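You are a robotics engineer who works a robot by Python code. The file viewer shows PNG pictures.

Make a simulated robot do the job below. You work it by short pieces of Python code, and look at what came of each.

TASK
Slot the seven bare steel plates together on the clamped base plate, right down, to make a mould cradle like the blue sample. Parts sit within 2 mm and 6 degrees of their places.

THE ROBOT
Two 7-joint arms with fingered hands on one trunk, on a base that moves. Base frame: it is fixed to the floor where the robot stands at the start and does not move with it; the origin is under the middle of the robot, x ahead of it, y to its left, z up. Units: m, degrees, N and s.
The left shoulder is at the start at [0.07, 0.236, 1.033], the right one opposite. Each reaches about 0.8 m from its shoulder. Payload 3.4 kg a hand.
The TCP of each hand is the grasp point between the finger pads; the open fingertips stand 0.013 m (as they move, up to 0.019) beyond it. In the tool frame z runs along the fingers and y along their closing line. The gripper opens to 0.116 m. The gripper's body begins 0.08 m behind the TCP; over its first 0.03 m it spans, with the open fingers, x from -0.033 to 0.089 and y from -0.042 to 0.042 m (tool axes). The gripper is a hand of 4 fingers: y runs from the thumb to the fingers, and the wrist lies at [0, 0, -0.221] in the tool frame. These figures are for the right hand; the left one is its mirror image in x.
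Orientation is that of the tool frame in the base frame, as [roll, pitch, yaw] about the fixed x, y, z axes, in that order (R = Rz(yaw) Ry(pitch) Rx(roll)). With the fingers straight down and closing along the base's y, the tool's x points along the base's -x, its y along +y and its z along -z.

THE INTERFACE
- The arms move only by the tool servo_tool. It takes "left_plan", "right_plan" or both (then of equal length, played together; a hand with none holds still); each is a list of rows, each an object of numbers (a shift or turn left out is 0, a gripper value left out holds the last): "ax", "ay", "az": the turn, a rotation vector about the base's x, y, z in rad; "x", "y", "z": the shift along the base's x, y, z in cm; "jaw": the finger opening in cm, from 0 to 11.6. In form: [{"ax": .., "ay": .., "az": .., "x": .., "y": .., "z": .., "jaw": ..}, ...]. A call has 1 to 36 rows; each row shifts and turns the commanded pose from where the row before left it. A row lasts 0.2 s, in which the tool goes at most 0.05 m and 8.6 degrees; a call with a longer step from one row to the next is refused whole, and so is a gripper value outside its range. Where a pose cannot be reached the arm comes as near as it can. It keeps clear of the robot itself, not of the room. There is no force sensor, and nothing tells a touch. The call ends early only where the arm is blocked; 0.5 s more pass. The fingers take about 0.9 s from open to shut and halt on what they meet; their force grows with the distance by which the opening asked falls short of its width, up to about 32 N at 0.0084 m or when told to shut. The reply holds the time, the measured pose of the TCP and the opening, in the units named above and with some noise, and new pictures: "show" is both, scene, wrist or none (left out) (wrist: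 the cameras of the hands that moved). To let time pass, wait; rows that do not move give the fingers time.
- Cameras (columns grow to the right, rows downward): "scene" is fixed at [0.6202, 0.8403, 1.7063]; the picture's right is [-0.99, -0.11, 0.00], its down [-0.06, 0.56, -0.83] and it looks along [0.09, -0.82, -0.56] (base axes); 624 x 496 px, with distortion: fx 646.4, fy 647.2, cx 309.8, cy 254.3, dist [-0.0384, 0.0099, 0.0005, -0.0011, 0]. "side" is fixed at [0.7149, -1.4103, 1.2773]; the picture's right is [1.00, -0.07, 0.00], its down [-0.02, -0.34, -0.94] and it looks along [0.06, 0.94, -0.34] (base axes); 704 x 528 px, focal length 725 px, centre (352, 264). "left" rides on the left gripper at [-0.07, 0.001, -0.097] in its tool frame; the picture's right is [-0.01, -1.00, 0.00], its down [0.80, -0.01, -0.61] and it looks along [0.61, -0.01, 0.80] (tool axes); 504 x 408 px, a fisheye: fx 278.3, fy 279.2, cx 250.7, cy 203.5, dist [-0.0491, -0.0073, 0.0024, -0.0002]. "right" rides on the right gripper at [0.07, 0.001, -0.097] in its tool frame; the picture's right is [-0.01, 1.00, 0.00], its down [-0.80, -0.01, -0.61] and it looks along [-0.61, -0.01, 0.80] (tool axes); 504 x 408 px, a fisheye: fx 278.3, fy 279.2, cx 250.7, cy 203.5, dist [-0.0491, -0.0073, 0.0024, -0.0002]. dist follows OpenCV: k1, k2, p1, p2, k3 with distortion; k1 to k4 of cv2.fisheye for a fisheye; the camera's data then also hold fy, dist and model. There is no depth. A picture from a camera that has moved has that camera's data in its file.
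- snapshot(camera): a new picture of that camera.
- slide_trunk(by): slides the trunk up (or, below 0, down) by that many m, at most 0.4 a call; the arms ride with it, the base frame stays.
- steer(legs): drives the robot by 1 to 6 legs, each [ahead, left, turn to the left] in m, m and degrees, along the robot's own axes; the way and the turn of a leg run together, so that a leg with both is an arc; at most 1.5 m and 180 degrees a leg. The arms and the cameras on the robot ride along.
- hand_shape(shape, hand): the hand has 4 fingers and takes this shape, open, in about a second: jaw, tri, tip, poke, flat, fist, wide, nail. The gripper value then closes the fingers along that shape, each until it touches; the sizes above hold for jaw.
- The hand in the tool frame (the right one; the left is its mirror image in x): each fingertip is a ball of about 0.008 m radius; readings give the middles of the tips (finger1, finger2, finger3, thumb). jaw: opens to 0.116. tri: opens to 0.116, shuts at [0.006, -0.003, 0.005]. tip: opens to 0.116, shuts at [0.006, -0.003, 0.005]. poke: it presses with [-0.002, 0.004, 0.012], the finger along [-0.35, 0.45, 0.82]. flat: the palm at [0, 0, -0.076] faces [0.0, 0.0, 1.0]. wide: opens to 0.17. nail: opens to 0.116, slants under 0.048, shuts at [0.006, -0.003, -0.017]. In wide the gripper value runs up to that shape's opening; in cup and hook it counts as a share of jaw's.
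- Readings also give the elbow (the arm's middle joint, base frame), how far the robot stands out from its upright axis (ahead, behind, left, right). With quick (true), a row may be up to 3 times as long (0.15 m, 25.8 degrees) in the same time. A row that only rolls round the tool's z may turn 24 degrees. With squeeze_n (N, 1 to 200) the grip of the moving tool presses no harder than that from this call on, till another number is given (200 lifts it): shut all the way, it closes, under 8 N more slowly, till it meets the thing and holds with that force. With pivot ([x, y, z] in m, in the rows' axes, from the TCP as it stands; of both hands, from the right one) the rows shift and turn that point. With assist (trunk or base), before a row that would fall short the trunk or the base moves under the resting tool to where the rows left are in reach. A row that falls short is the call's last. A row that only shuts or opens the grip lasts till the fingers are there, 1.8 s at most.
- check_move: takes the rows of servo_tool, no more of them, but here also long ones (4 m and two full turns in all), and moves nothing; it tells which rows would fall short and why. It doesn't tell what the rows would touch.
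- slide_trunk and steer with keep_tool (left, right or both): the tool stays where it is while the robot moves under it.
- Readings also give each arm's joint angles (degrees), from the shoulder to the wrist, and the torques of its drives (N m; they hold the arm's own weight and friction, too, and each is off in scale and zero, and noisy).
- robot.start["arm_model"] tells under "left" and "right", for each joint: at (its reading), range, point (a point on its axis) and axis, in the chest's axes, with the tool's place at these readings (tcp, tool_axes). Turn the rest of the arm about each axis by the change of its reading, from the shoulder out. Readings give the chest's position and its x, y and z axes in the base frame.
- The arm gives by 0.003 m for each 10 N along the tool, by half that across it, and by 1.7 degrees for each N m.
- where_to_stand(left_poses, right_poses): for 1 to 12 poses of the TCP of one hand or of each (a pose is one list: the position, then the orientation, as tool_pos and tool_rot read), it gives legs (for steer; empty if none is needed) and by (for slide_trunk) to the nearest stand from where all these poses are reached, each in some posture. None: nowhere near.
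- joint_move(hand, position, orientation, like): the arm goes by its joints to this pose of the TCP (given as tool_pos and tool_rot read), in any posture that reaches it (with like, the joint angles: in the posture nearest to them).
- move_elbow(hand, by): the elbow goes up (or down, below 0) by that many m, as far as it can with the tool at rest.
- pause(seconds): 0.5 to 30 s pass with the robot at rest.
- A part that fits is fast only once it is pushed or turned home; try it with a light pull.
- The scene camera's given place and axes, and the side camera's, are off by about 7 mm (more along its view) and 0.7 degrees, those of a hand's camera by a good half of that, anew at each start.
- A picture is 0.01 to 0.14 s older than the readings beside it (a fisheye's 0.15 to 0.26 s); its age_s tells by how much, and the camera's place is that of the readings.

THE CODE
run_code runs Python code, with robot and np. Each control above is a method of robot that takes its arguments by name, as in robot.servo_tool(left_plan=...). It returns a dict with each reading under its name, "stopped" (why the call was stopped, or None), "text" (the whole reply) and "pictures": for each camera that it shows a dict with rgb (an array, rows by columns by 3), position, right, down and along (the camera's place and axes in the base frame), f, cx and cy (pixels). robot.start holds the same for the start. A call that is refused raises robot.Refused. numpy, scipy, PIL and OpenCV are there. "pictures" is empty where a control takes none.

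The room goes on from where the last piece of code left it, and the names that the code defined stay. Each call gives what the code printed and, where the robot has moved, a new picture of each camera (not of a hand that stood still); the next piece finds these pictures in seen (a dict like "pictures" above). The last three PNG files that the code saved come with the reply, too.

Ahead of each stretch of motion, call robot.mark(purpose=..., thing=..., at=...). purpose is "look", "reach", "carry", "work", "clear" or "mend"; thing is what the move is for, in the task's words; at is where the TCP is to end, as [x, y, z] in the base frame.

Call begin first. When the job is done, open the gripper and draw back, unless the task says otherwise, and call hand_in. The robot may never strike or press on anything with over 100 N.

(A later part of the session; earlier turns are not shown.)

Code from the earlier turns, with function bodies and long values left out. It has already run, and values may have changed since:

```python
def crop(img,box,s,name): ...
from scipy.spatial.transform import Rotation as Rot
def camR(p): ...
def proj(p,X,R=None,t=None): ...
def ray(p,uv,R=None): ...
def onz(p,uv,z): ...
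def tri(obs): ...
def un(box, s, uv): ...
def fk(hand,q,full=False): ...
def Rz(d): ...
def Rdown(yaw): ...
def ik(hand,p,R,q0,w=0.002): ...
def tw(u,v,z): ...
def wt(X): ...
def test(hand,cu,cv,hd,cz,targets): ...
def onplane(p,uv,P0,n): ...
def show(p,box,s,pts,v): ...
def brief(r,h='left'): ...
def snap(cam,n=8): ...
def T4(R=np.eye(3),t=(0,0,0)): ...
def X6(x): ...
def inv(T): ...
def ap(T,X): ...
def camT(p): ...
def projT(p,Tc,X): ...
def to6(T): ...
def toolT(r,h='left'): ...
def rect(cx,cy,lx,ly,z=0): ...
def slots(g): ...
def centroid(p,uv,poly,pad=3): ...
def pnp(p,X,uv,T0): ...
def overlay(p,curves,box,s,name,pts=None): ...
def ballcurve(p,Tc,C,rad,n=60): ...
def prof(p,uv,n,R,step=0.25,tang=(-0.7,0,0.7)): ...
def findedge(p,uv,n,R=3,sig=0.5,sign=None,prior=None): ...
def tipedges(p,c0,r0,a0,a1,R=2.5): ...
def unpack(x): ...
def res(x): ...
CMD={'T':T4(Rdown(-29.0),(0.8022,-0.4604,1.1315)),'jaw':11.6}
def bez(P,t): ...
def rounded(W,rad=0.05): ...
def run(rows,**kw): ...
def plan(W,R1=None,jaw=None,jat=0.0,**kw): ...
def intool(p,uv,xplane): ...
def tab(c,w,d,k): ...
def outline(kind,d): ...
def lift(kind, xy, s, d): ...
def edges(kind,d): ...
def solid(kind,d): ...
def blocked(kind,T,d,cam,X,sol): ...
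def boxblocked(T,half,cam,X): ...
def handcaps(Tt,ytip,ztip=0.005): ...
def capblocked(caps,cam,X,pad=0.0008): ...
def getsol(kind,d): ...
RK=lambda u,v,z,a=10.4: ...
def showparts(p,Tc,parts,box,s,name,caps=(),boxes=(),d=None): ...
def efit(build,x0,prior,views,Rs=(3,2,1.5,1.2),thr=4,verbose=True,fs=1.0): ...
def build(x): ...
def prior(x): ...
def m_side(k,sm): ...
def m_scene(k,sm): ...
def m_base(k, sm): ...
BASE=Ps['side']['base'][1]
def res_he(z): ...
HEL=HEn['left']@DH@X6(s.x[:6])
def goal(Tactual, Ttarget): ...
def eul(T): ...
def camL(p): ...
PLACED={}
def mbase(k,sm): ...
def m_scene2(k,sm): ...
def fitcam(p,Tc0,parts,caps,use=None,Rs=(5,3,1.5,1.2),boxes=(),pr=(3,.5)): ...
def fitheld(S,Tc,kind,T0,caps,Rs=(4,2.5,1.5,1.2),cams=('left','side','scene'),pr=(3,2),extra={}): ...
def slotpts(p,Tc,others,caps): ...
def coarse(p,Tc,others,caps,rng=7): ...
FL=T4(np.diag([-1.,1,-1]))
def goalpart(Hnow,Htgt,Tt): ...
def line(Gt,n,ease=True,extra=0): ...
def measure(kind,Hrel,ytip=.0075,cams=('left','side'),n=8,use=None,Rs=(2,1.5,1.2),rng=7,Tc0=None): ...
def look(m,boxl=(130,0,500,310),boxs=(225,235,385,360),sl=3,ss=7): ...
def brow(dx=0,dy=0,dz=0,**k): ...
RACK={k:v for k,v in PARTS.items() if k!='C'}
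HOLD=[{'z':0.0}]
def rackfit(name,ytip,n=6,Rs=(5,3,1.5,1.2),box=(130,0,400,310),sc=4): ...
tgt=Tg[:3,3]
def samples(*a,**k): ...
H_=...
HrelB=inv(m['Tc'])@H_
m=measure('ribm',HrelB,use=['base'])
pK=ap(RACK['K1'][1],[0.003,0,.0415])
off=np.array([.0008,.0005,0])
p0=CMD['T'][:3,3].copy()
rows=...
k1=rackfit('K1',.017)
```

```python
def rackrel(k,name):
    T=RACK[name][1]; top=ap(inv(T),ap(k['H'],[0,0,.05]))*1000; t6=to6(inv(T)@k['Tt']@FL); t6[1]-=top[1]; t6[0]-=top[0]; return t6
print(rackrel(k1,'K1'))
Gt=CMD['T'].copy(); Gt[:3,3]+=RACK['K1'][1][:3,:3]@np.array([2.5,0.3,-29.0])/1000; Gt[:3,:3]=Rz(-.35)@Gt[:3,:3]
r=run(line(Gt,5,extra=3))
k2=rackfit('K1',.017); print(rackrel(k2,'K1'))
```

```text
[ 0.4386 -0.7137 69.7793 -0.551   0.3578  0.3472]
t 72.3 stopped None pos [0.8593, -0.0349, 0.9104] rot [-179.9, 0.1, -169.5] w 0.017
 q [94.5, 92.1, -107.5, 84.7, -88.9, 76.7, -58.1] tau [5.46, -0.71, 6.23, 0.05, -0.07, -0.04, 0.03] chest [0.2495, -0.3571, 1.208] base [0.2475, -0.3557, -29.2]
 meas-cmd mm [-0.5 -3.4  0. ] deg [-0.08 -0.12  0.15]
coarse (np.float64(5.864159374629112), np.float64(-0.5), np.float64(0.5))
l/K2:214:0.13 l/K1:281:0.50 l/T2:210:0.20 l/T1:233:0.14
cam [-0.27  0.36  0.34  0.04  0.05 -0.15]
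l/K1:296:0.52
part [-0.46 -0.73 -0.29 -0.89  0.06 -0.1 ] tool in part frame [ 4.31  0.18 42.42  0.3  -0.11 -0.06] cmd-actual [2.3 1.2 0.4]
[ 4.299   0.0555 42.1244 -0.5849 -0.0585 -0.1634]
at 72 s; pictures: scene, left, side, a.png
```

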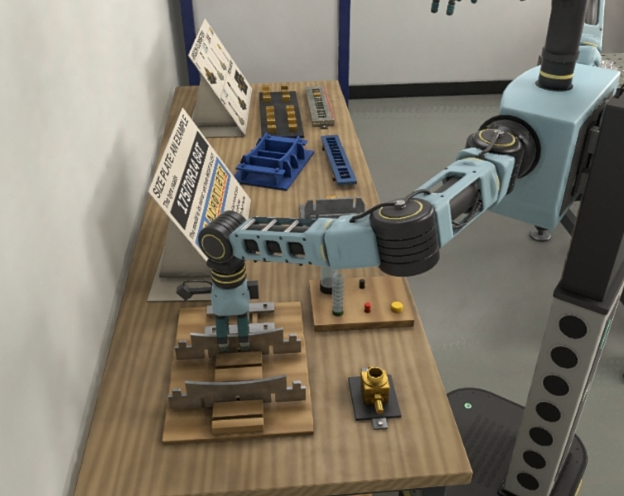

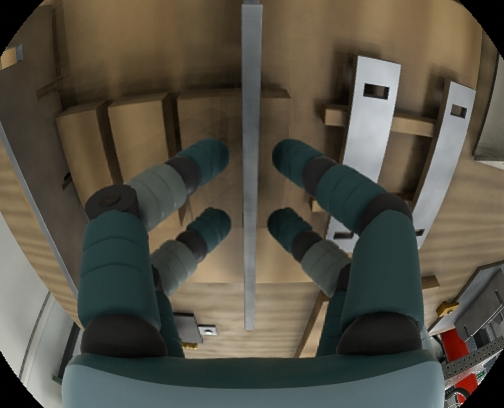

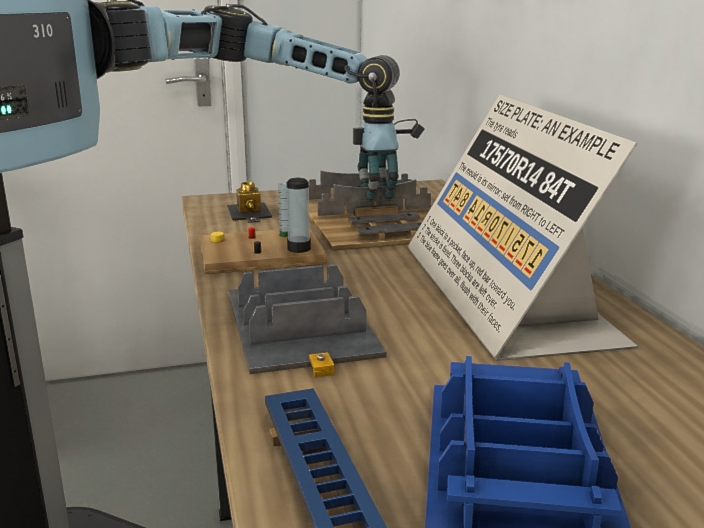

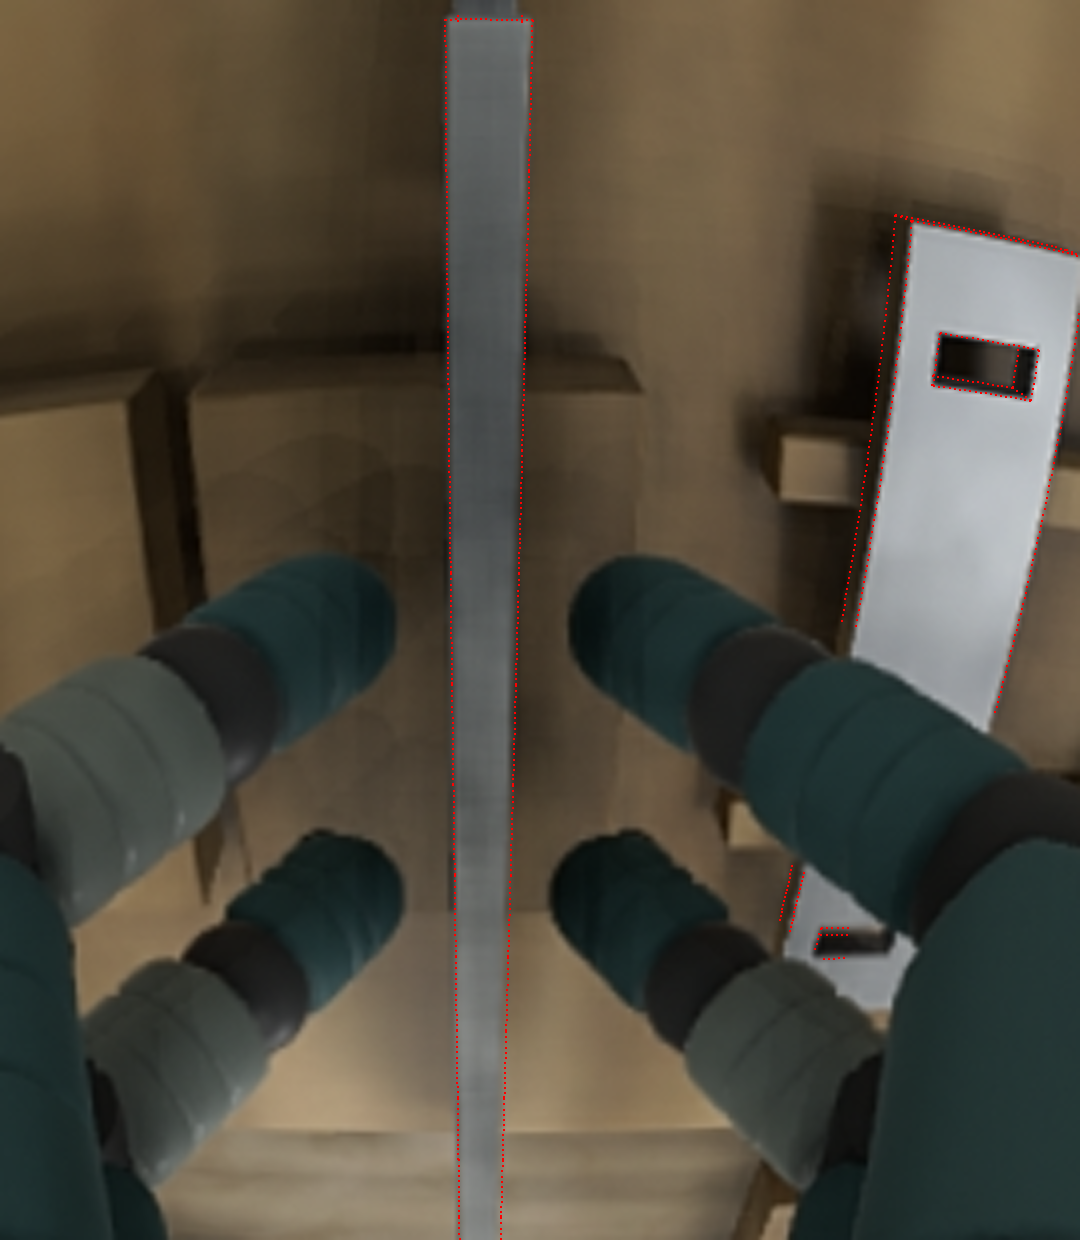

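```python
r=run([{'y':-0.04},{'jaw':0.0}]); print(r['left_fingertips'])
pK1=snap('left',6); crop(pK1['rgb'],(170,0,340,340),3,'a.png')
CHK=lambda u,z=0:BASE@X6([u,0,z,0,0,-90])
p0=CMD['T'][:3,3].copy(); Tg=BASE@X6([0,-1.8,0,0,0,0])@inv(BASE)@CHK(50)@X6([4.3,-.6,42.3,0,0,-.3])@FL; tgt=Tg[:3,3]
rows=plan([p0+[0,0,.14],(0.815,-0.19,1.075),(0.775,-0.38,1.075),tgt+[0,0,.15],tgt+[0,0,.058]],Tg[:3,:3],v0=.005,v1=.005,acc=.008,rad=[.06,.08,.07,.05],rot=(.18,.85))
print(len(rows),robot.check_move(left_plan=rows)['text'])
T=CMD['T'].copy()
for w in rows:
    T[:3,3]+=np.array([w[k] for k in 'xyz'])/100; T[:3,:3]=Rot.from_rotvec([w[k] for k in('ax','ay','az')]).as_matrix()@T[:3,:3]
    print(T[:3,3].round(3),ap(T,[[-.112,0,.048],[.12,0,.048]]).round(3).tolist())
```

```text
t 74.4 stopped None pos [0.8605, -0.0355, 0.9102] rot [-179.9, 0.0, -169.6] w 0.002
 q [94.4, 92.1, -107.5, 84.9, -89.0, 76.7, -57.8] tau [7.37, -0.7, 7.89, 0.32, -0.07, -0.03, 0.03] chest [0.2504, -0.3565, 1.2083] base [0.2475, -0.3557, -29.2]
 meas-cmd mm [ 0.7 -3.6 -0.2] deg [-0.1  -0.02  0.05]
[[-0.0184, 0.0078, 0.0047], [0.0187, 0.0074, 0.0036], [0.0192, -0.0074, 0.0037], [-0.0193, -0.0064, 0.0041]]
27 every row is in reach
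left fingertips at the last pose, as now bent (base frame): [[0.766, -0.521, 0.953], [0.759, -0.484, 0.954], [0.744, -0.487, 0.954], [0.751, -0.524, 0.954]]
[ 0.86  -0.032  0.916] [[0.97, -0.012, 0.868], [0.742, -0.053, 0.868]]
[ 0.86  -0.032  0.926] [[0.97, -0.012, 0.878], [0.742, -0.053, 0.878]]
[ 0.86  -0.032  0.94 ] [[0.97, -0.012, 0.892], [0.742, -0.053, 0.892]]
[ 0.86  -0.032  0.958] [[0.97, -0.012, 0.91], [0.742, -0.053, 0.91]]
[ 0.86  -0.032  0.98 ] [[0.97, -0.012, 0.932], [0.742, -0.053, 0.932]]
[ 0.859 -0.033  1.006] [[0.97, -0.013, 0.958], [0.741, -0.055, 0.958]]
[ 0.856 -0.044  1.034] [[0.967, -0.024, 0.986], [0.738, -0.065, 0.986]]
[ 0.849 -0.069  1.054] [[0.961, -0.057, 1.006], [0.73, -0.081, 1.006]]
[ 0.841 -0.1    1.061] [[0.953, -0.098, 1.013], [0.721, -0.101, 1.013]]
[ 0.832 -0.131  1.066] [[0.943, -0.142, 1.018], [0.712, -0.12, 1.018]]
[ 0.823 -0.163  1.07 ] [[0.933, -0.187, 1.022], [0.706, -0.137, 1.022]]
[ 0.815 -0.195  1.072] [[0.92, -0.233, 1.024], [0.702, -0.154, 1.024]]
[ 0.808 -0.227  1.074] [[0.907, -0.28, 1.026], [0.702, -0.171, 1.026]]
[ 0.8   -0.259  1.075] [[0.891, -0.325, 1.027], [0.703, -0.189, 1.027]]
[ 0.794 -0.292  1.075] [[0.874, -0.37, 1.027], [0.707, -0.208, 1.027]]
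[ 0.787 -0.324  1.075] [[0.856, -0.412, 1.027], [0.713, -0.23, 1.027]]
[ 0.78  -0.356  1.074] [[0.838, -0.453, 1.026], [0.719, -0.253, 1.026]]
[ 0.774 -0.389  1.071] [[0.82, -0.491, 1.023], [0.725, -0.279, 1.023]]
[ 0.768 -0.421  1.066] [[0.803, -0.527, 1.018], [0.731, -0.307, 1.018]]
[ 0.763 -0.453  1.06 ] [[0.788, -0.562, 1.012], [0.735, -0.336, 1.012]]
[ 0.758 -0.48   1.048] [[0.779, -0.59, 1.0], [0.736, -0.362, 1.0]]
[ 0.755 -0.496  1.027] [[0.776, -0.606, 0.979], [0.733, -0.378, 0.979]]
[ 0.754 -0.5    1.005] [[0.775, -0.61, 0.957], [0.732, -0.382, 0.957]]
[ 0.754 -0.5    0.987] [[0.775, -0.61, 0.939], [0.732, -0.382, 0.939]]
[ 0.754 -0.5    0.973] [[0.775, -0.61, 0.925], [0.732, -0.382, 0.925]]
[ 0.754 -0.5    0.964] [[0.775, -0.61, 0.916], [0.732, -0.382, 0.916]]
[ 0.754 -0.5    0.958] [[0.775, -0.61, 0.91], [0.732, -0.382, 0.91]]
at 74 s; pictures: scene, left, side, a.png
```

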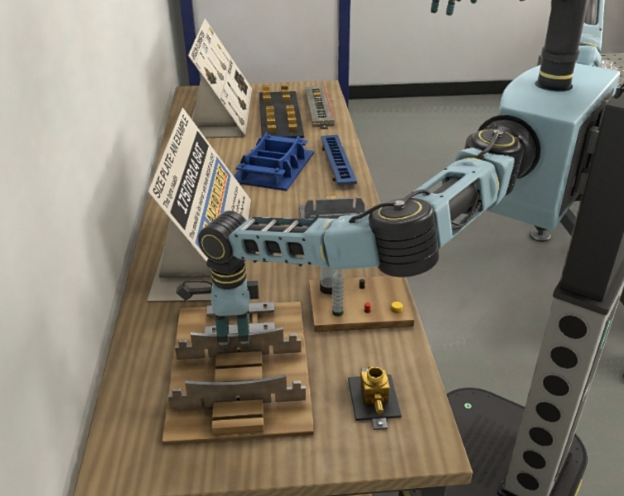

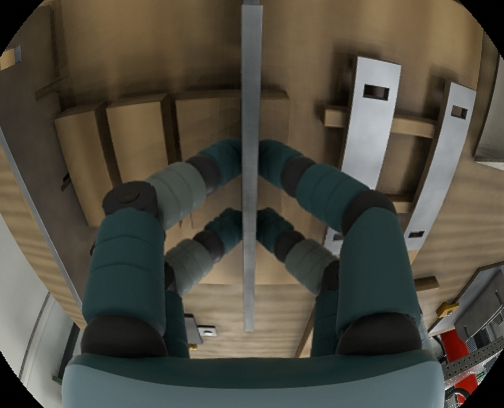

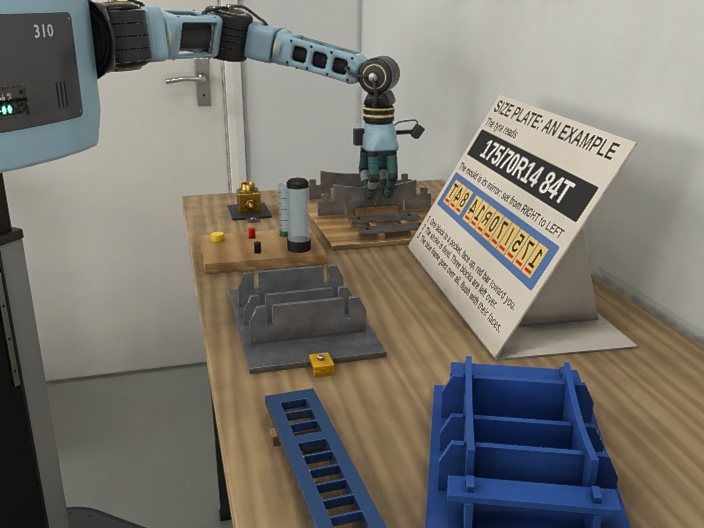

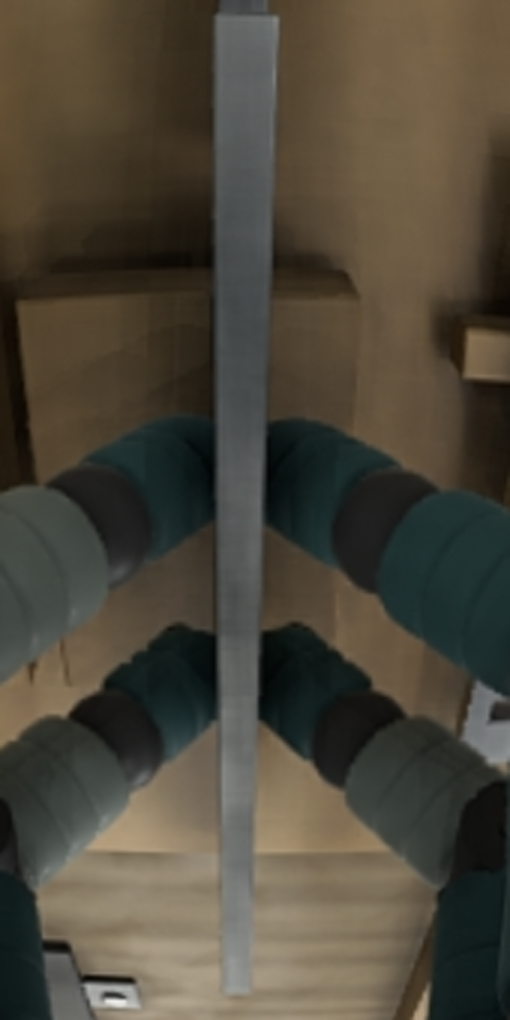

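```python
del RACK['K1']
robot.mark(purpose='carry',thing='first long curved steel plate',at=[float(a) for a in tgt])
r=run(rows+HOLD*3)
HrelK=inv(HEL)@FL@inv(X6([4.5,0,42.1,0,0,-.1]))
m=measure('cheek',HrelK,Rs=(3,2,1.5,1.2),use=['base','A','B','C']); look(m,(30,0,470,340),(225,200,405,380),sl=3,ss=6)
```

```text
t 81.4 stopped None pos [0.7537, -0.5038, 0.9593] rot [-179.9, -0.2, 100.8] w 0.0023
 q [91.0, 30.7, -96.6, 87.0, -88.8, 84.1, -84.0] tau [15.17, -0.01, 8.15, 0.14, -0.09, 0.08, -0.02] chest [0.2506, -0.3593, 1.2123] base [0.2475, -0.3557, -29.2]
 meas-cmd mm [-0.8 -3.6  1.3] deg [0.18 0.14 0.13]
coarse (np.float64(13.506359482831432), np.float64(-1.5), np.float64(6.0))
l/base:227:0.17 l/C:22:0.57 l/A:305:0.18 l/B:214:0.26
tool [ 48.4   -3.49 100.84  -0.24   0.2  -90.06] cmd [ 49.4  -6.1 100.3   0.    0.  -90.3]
left/h:300:0.21 side/h:153:0.21
held [ 48.09   0.78  58.93  -0.93   0.67 -90.29] slip [ 0.2  -0.1   0.19 -0.74 -0.13 -0.34] sd [0.17 0.09 0.2  0.1  0.16 0.01]
at 81 s; pictures: scene, left, side, a.png, b.png
```

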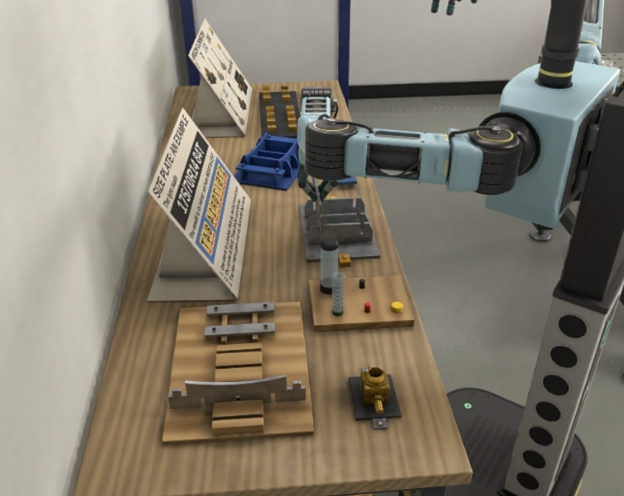

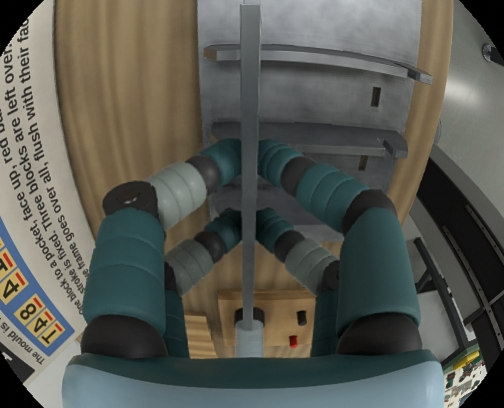

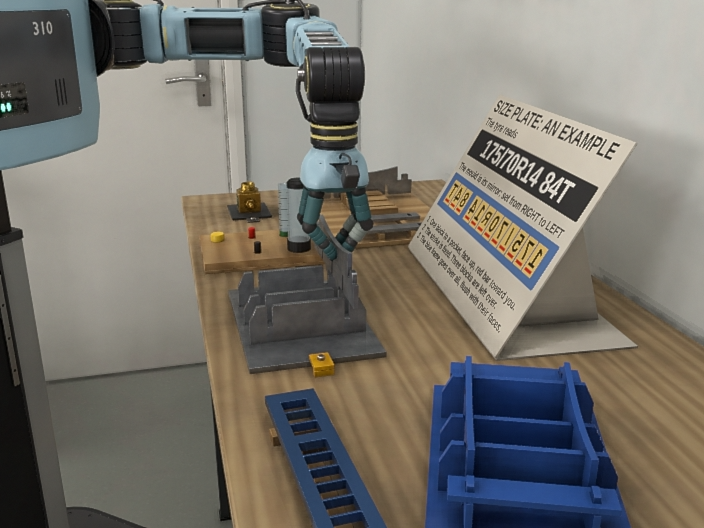

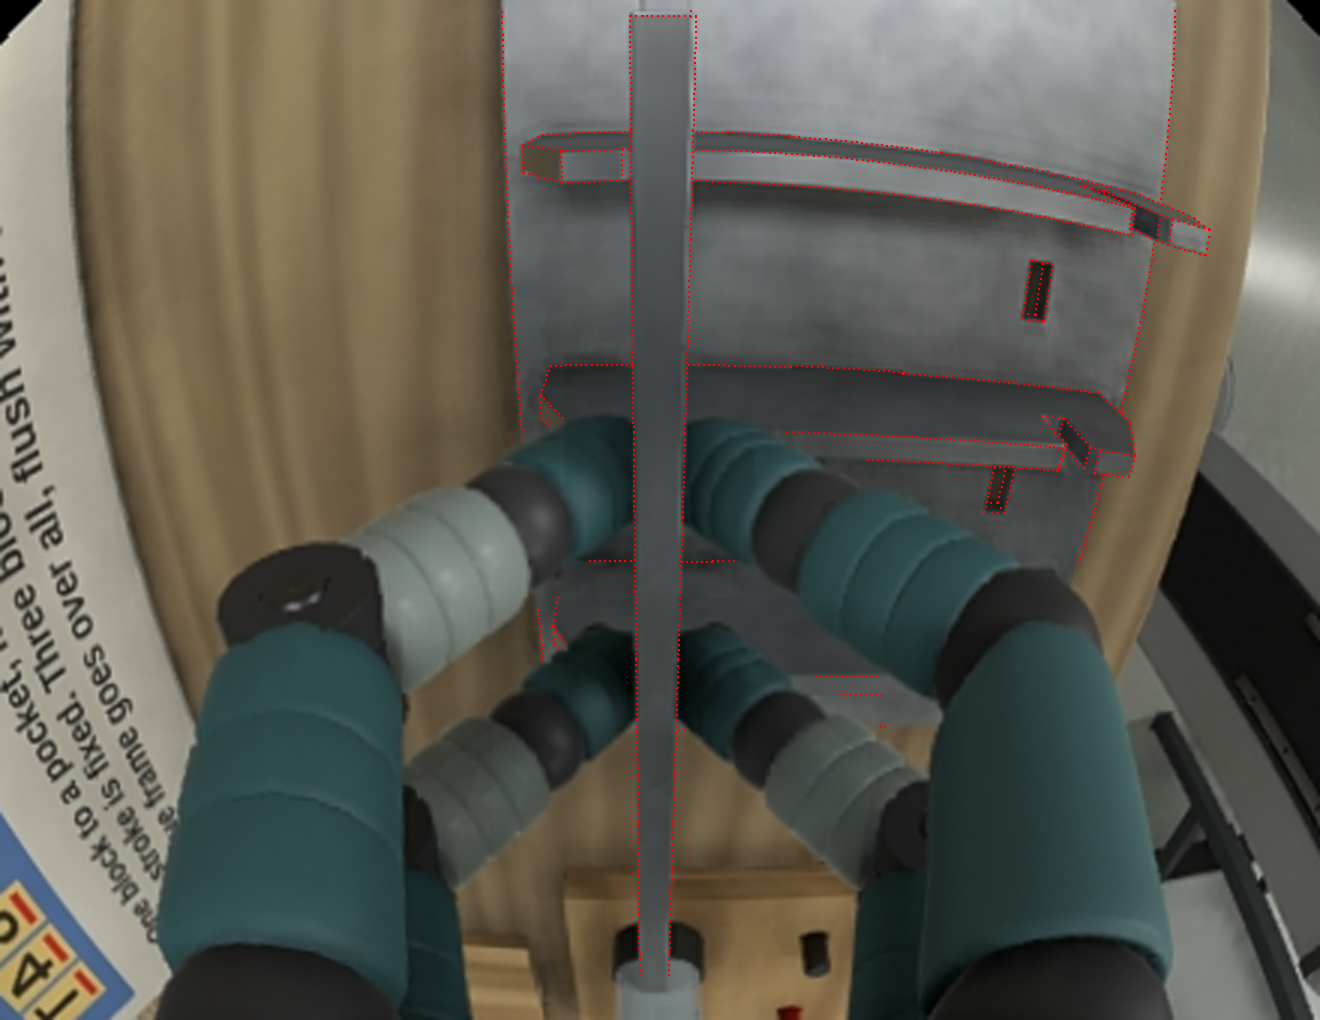

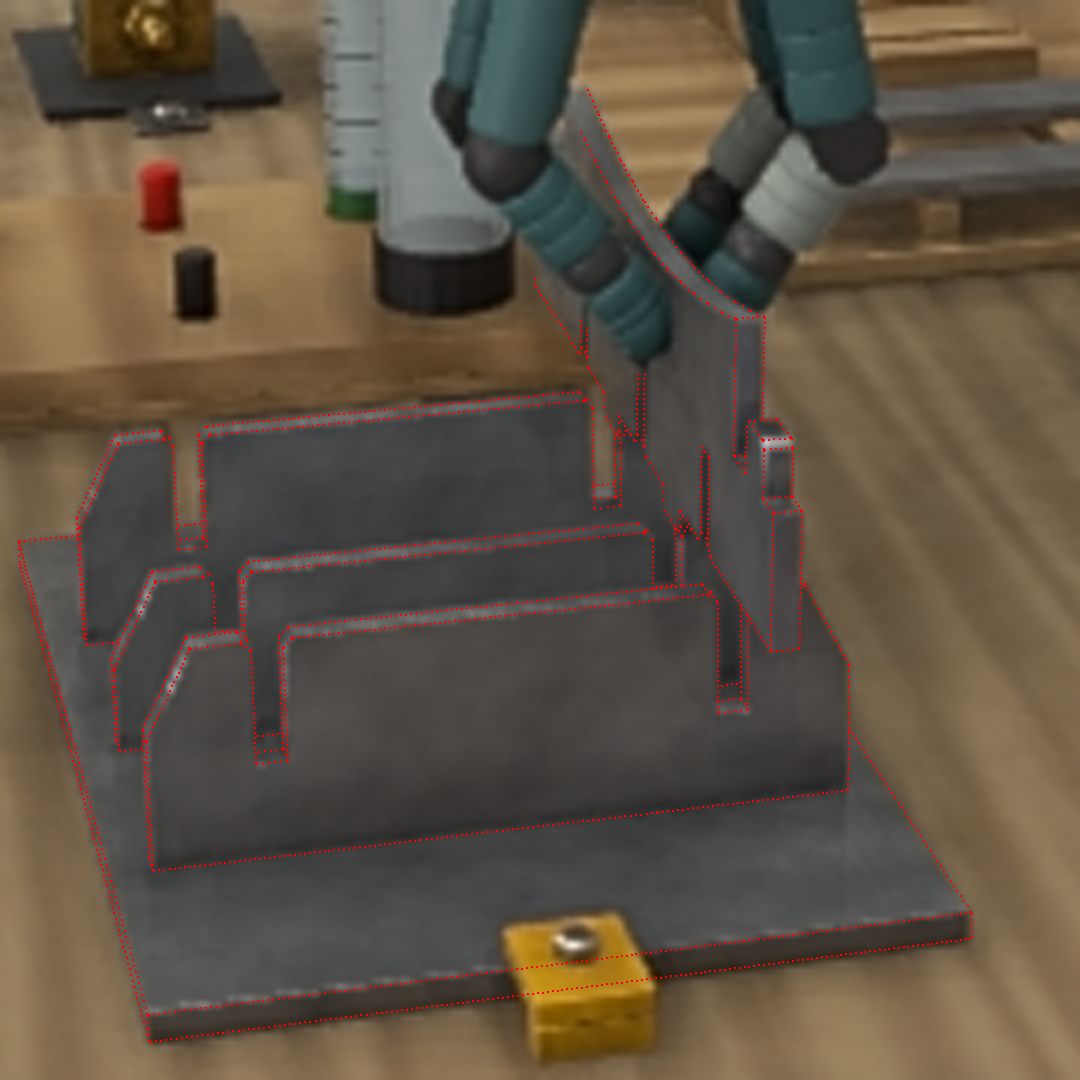

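```python
print(to6(inv(CHK(50))@m['H']))
def down(Gt,steps,nlat=2):
    T0=CMD['T']; d=(Gt[:3,3]-T0[:3,3])*100; rv=Rot.from_matrix(Gt[:3,:3]@T0[:3,:3].T).as_rotvec(); st=np.array(steps,float); st/=st.sum()
    return [dict(x=float(d[0]/nlat*(i<nlat)),y=float(d[1]/nlat*(i<nlat)),z=float(d[2]*f),ax=float(rv[0]/nlat*(i<nlat)),ay=float(rv[1]/nlat*(i<nlat)),az=float(rv[2]/nlat*(i<nlat))) for i,f in enumerate(st)]
e=to6(inv(CHK(50))@m['H']); Ht=CHK(50)@X6([e[0]*.3,e[1]*.25,32,e[3]*.2,0,0])
Gt=goalpart(m['H'],Ht,m['Tt'])
robot.mark(purpose='work',thing='first long curved steel plate',at=[float(a) for a in tgt])
r=run(down(Gt,[2,3,5,6,6,4])+HOLD*3)
m=measure('cheek',m['Hrel'],use=['base','A','B','C']); print(to6(inv(CHK(50))@m['H'])); look(m,(130,0,470,340),(290,220,390,360),sl=3,ss=8)
```

```text
[-0.7798 -1.9078 58.9261 -1.0163 -0.1647 -0.2923]
t 83.4 stopped None pos [0.7559, -0.5046, 0.9316] rot [179.2, 0.0, 101.1] w 0.0023
 q [88.6, 30.2, -98.2, 86.4, -91.6, 81.2, -83.5] tau [14.67, -0.05, 8.16, -0.13, -0.26, 0.12, 0.04] chest [0.2504, -0.3594, 1.2123] base [0.2475, -0.3557, -29.2]
 meas-cmd mm [ 0.5 -3.9  0.6] deg [-0.17 -0.02  0.14]
coarse (np.float64(10.872812745445424), np.float64(0.0), np.float64(6.0))
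l/base:251:0.22 l/C:58:0.15 l/A:351:0.26 l/B:182:0.15
tool [ 51.08  -3.92  73.01   0.33  -0.42 -90.14] cmd [ 50.26  -6.77  73.36   0.77  -0.51 -90.01]
left/h:290:0.24 side/h:123:0.20
held [ 50.9   -0.28  30.56  -1.16  -0.1  -90.55] slip [ 0.62 -0.43 -0.53 -0.41 -0.62 -0.18] sd [0.19 0.11 0.23 0.13 0.18 0.02]
[ 0.2764  0.9027 30.5635 -0.6715 -0.8041 -0.5524]
at 83 s; pictures: scene, left, side, a.png, b.png
```

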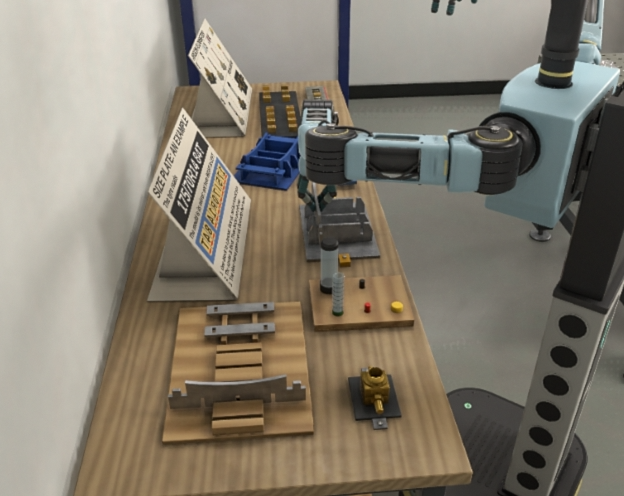

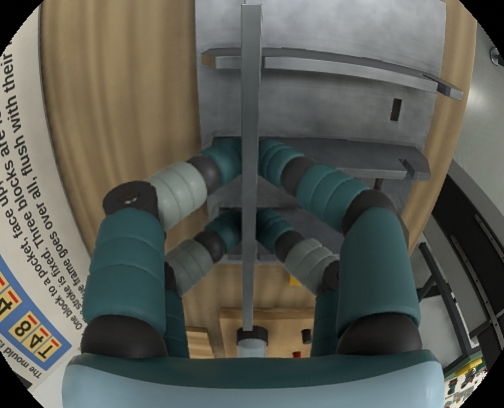

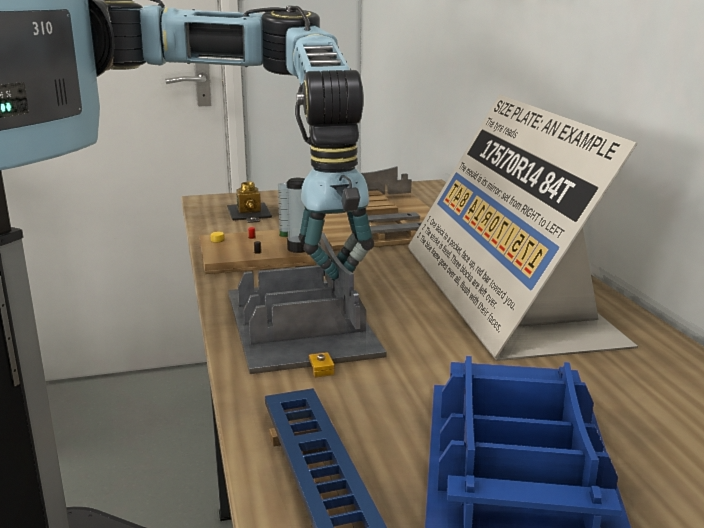

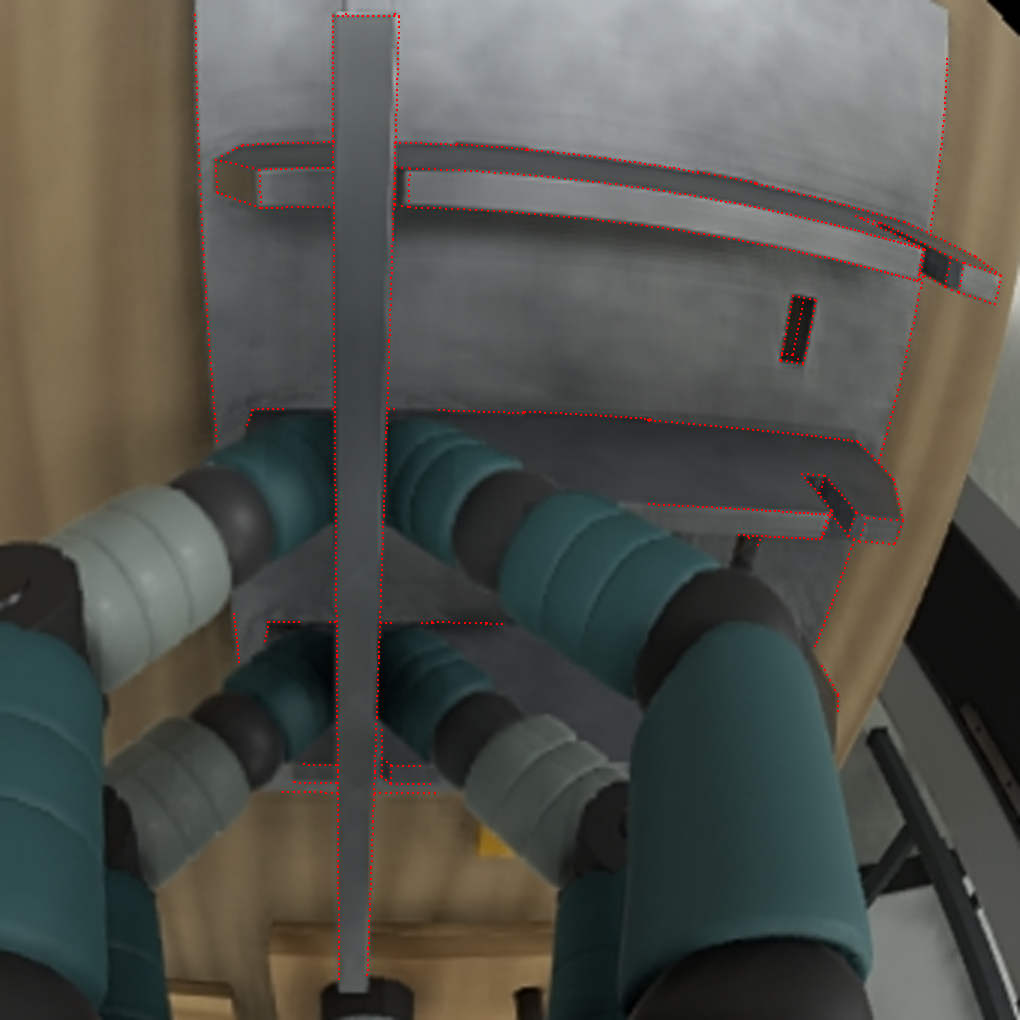

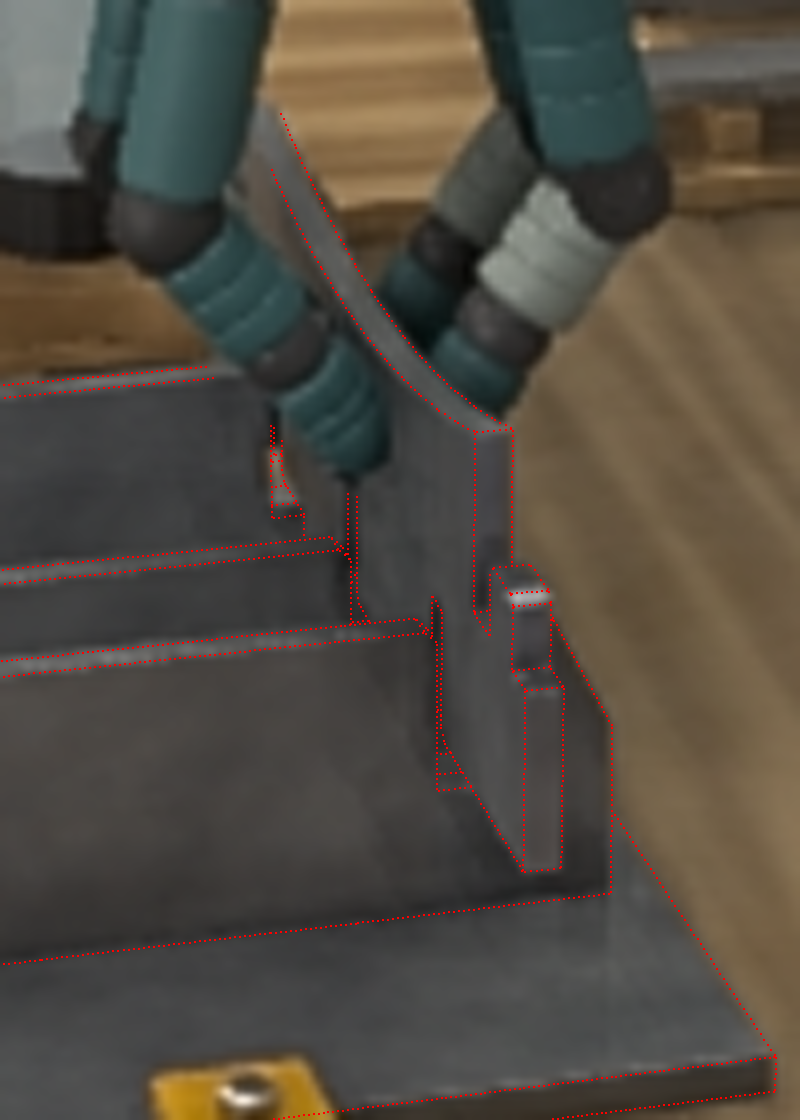

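```python
H_,x_,sdv,M=fitheld(m['S'],m['Tc'],'cheek',m['Tc']@HrelK,m['caps'],Rs=(2,1.5,1.2),cams=('left','side'),pr=(np.array([.15,3,.1]),np.array([2,.04,2])))
e=to6(inv(CHK(50))@H_); print(e,x_,'tool',to6(inv(CHK(50))@m['Tt']@FL)); HrelK2=inv(m['Tc'])@H_
Ht=CHK(50)@X6([e[0]*.5,e[1]*.3,19,e[3]*.25,e[4],e[5]*.15])
Gt=goalpart(H_,Ht,m['Tt'])
r=run(down(Gt,[.6,1.2,2.5,3.5,3.5],nlat=1)+HOLD*3)
PRK=(np.array([.3,3,.3]),np.array([2,.1,2]))
_fh=fitheld
def fitheld(S,Tc,kind,T0,caps,**k):
    if kind=='cheek': k.setdefault('pr',PRK)
    return _fh(S,Tc,kind,T0,caps,**k)
m=measure('cheek',HrelK2,use=['base','A','B','C']); print(to6(inv(CHK(50))@m['H'])); look(m,(130,0,470,340),(290,230,390,360),sl=3,ss=8)
```

```text
left/h:293:0.24 side/h:118:0.24
[-0.4583  1.1551 30.9199 -0.3863 -0.057  -0.5086] [ 0.0845 -0.2821  0.0183 -0.8674 -0.0033 -0.4687] tool [ 3.9162  1.081  73.0068  0.4809 -0.0555 -0.1394]
t 85.1 stopped None pos [0.7543, -0.5044, 0.919] rot [178.9, -0.2, 101.6] w 0.0023
 q [87.6, 29.8, -98.8, 86.1, -92.7, 80.1, -82.7] tau [14.53, -0.2, 8.01, 0.32, -0.22, -0.05, -0.02] chest [0.2506, -0.3593, 1.2123] base [0.2475, -0.3557, -29.2]
 meas-cmd mm [-0.2 -3.3 -0.1] deg [0.03 0.01 0.21]
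coarse (np.float64(11.909112348231405), np.float64(-1.5), np.float64(5.0))
l/base:218:0.22 l/C:54:0.26 l/A:386:0.26 l/B:141:0.22
tool [ 49.74  -4.05  62.14   0.76  -0.91 -89.32] cmd [ 49.27  -7.    61.44   1.    -0.73 -89.57]
left/h:293:0.23 side/h:96:0.19
held [ 50.45   0.3   19.95   0.4   -0.52 -89.8 ] slip [-0.01  0.28 -0.1   0.39  0.03 -0.11] sd [0.09 0.13 0.15 0.15 0.08 0.02]
[-0.3041  0.4525 19.9501  0.5873 -0.0728  0.1979]
at 85 s; pictures: scene, left, side, a.png, b.png
```

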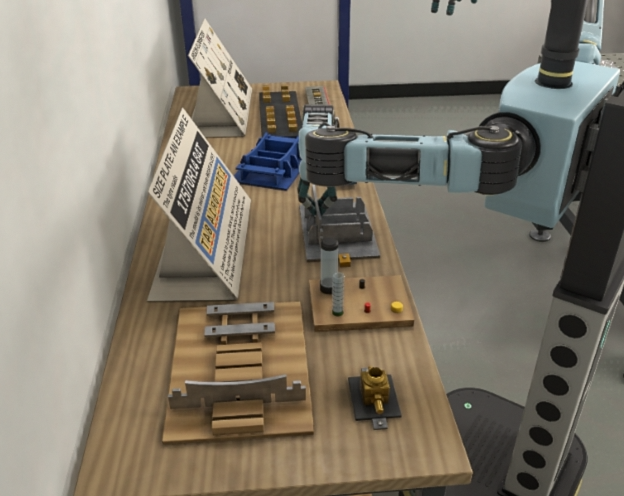

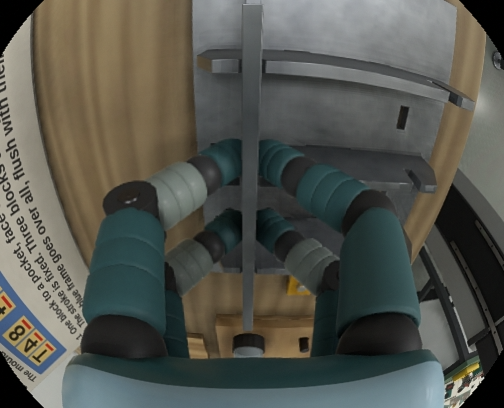

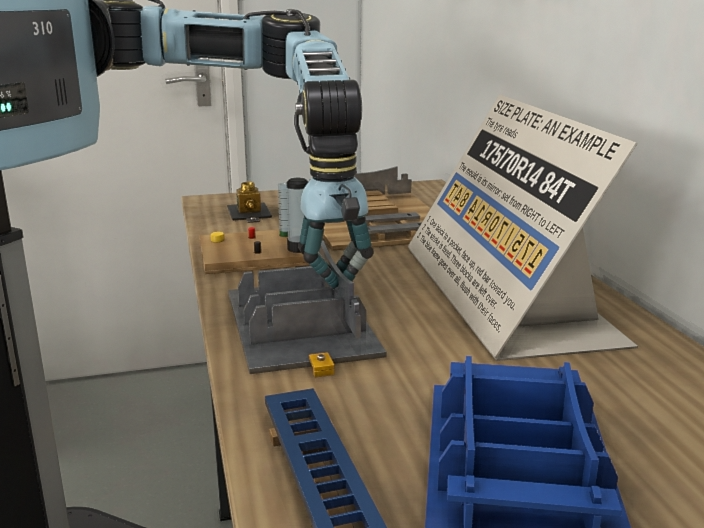

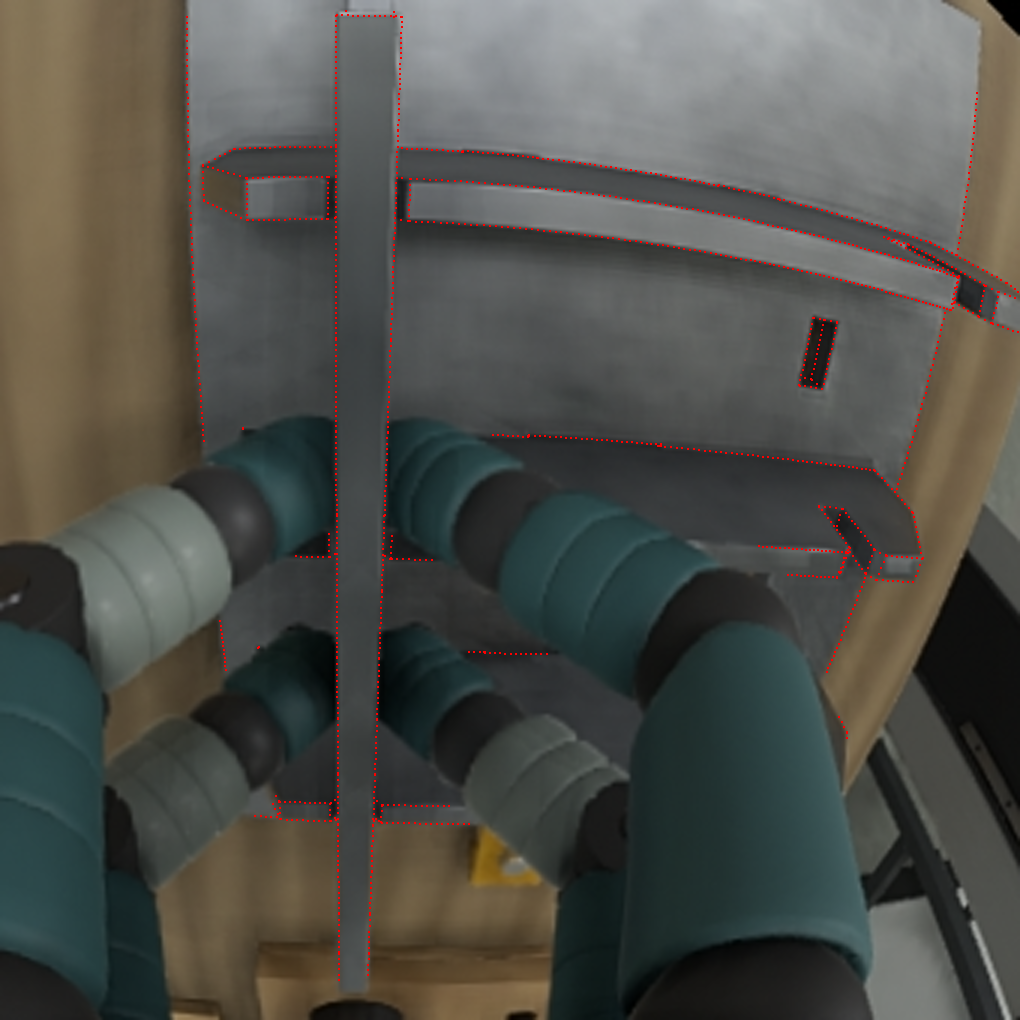

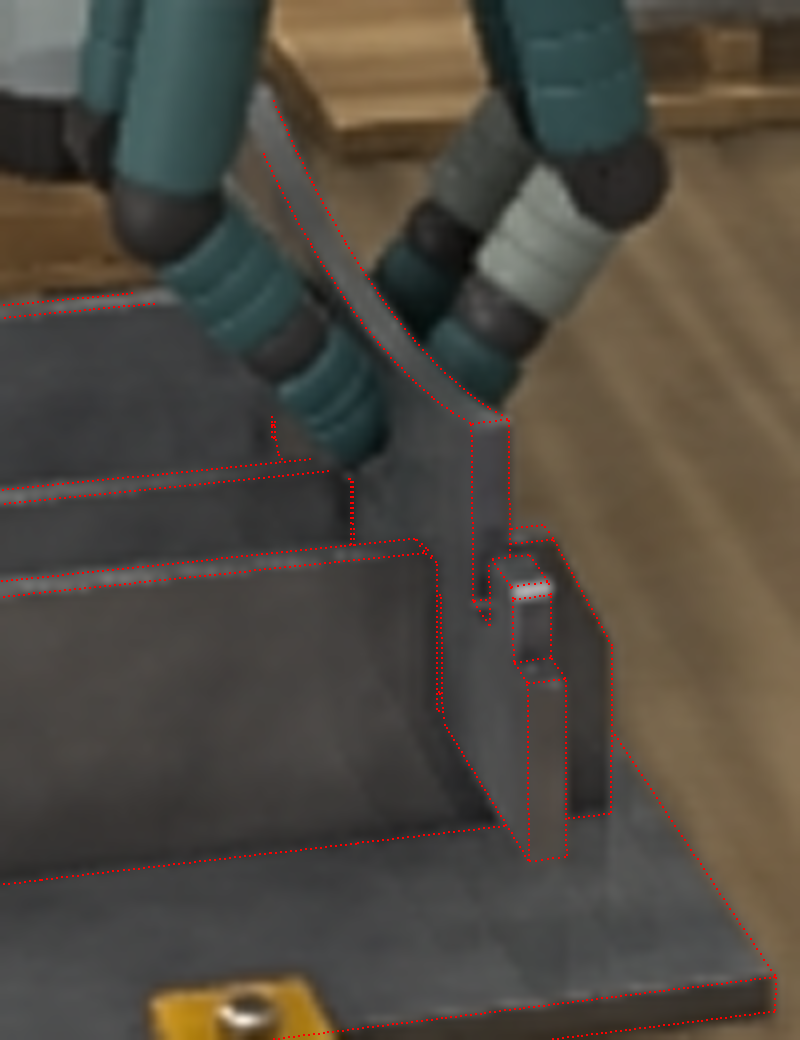

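```python
e=to6(inv(CHK(50))@m['H'])
Gt=goalpart(m['H'],CHK(50)@X6([e[0]*.7,.2,2.8,.3,e[4],.15]),m['Tt'])
r=run(down(Gt,[3,4,4,2.5,1.8,1.8],nlat=1)+HOLD*3)
m=measure('cheek',HrelK2,use=['base','A','B','C']); print(to6(inv(CHK(50))@m['H'])); look(m,(130,0,470,340),(290,240,390,370),sl=3,ss=8)
```

```text
t 86.9 stopped None pos [0.755, -0.5049, 0.9027] rot [179.4, -0.2, 101.6] w 0.0022
 q [85.8, 29.2, -99.4, 84.6, -93.3, 78.5, -83.4] tau [15.02, 0.37, 7.79, 0.42, -0.14, -0.01, -0.03] chest [0.2506, -0.3593, 1.2123] base [0.2475, -0.3557, -29.2]
 meas-cmd mm [ 0.5 -3.7  0.7] deg [-0.01  0.22  0.26]
coarse (np.float64(16.22629376353693), np.float64(1.0), np.float64(4.5))
l/base:233:0.21 l/C:120:0.25 l/A:447:0.25 l/B:190:0.31
tool [ 50.13  -4.42  44.31   0.32  -0.14 -89.28] cmd [ 49.23  -7.09  44.29   0.77  -0.5  -89.62]
left/h:298:0.25 side/h:91:0.20
held [ 50.48   0.13   2.34   0.17   0.06 -89.76] slip [-0.04  0.48  0.11  0.64  0.04 -0.11] sd [0.09 0.15 0.15 0.17 0.09 0.02]
[-0.1257  0.478   2.3446  0.0661  0.148   0.2422]
at 87 s; pictures: scene, left, side, a.png, b.png
```

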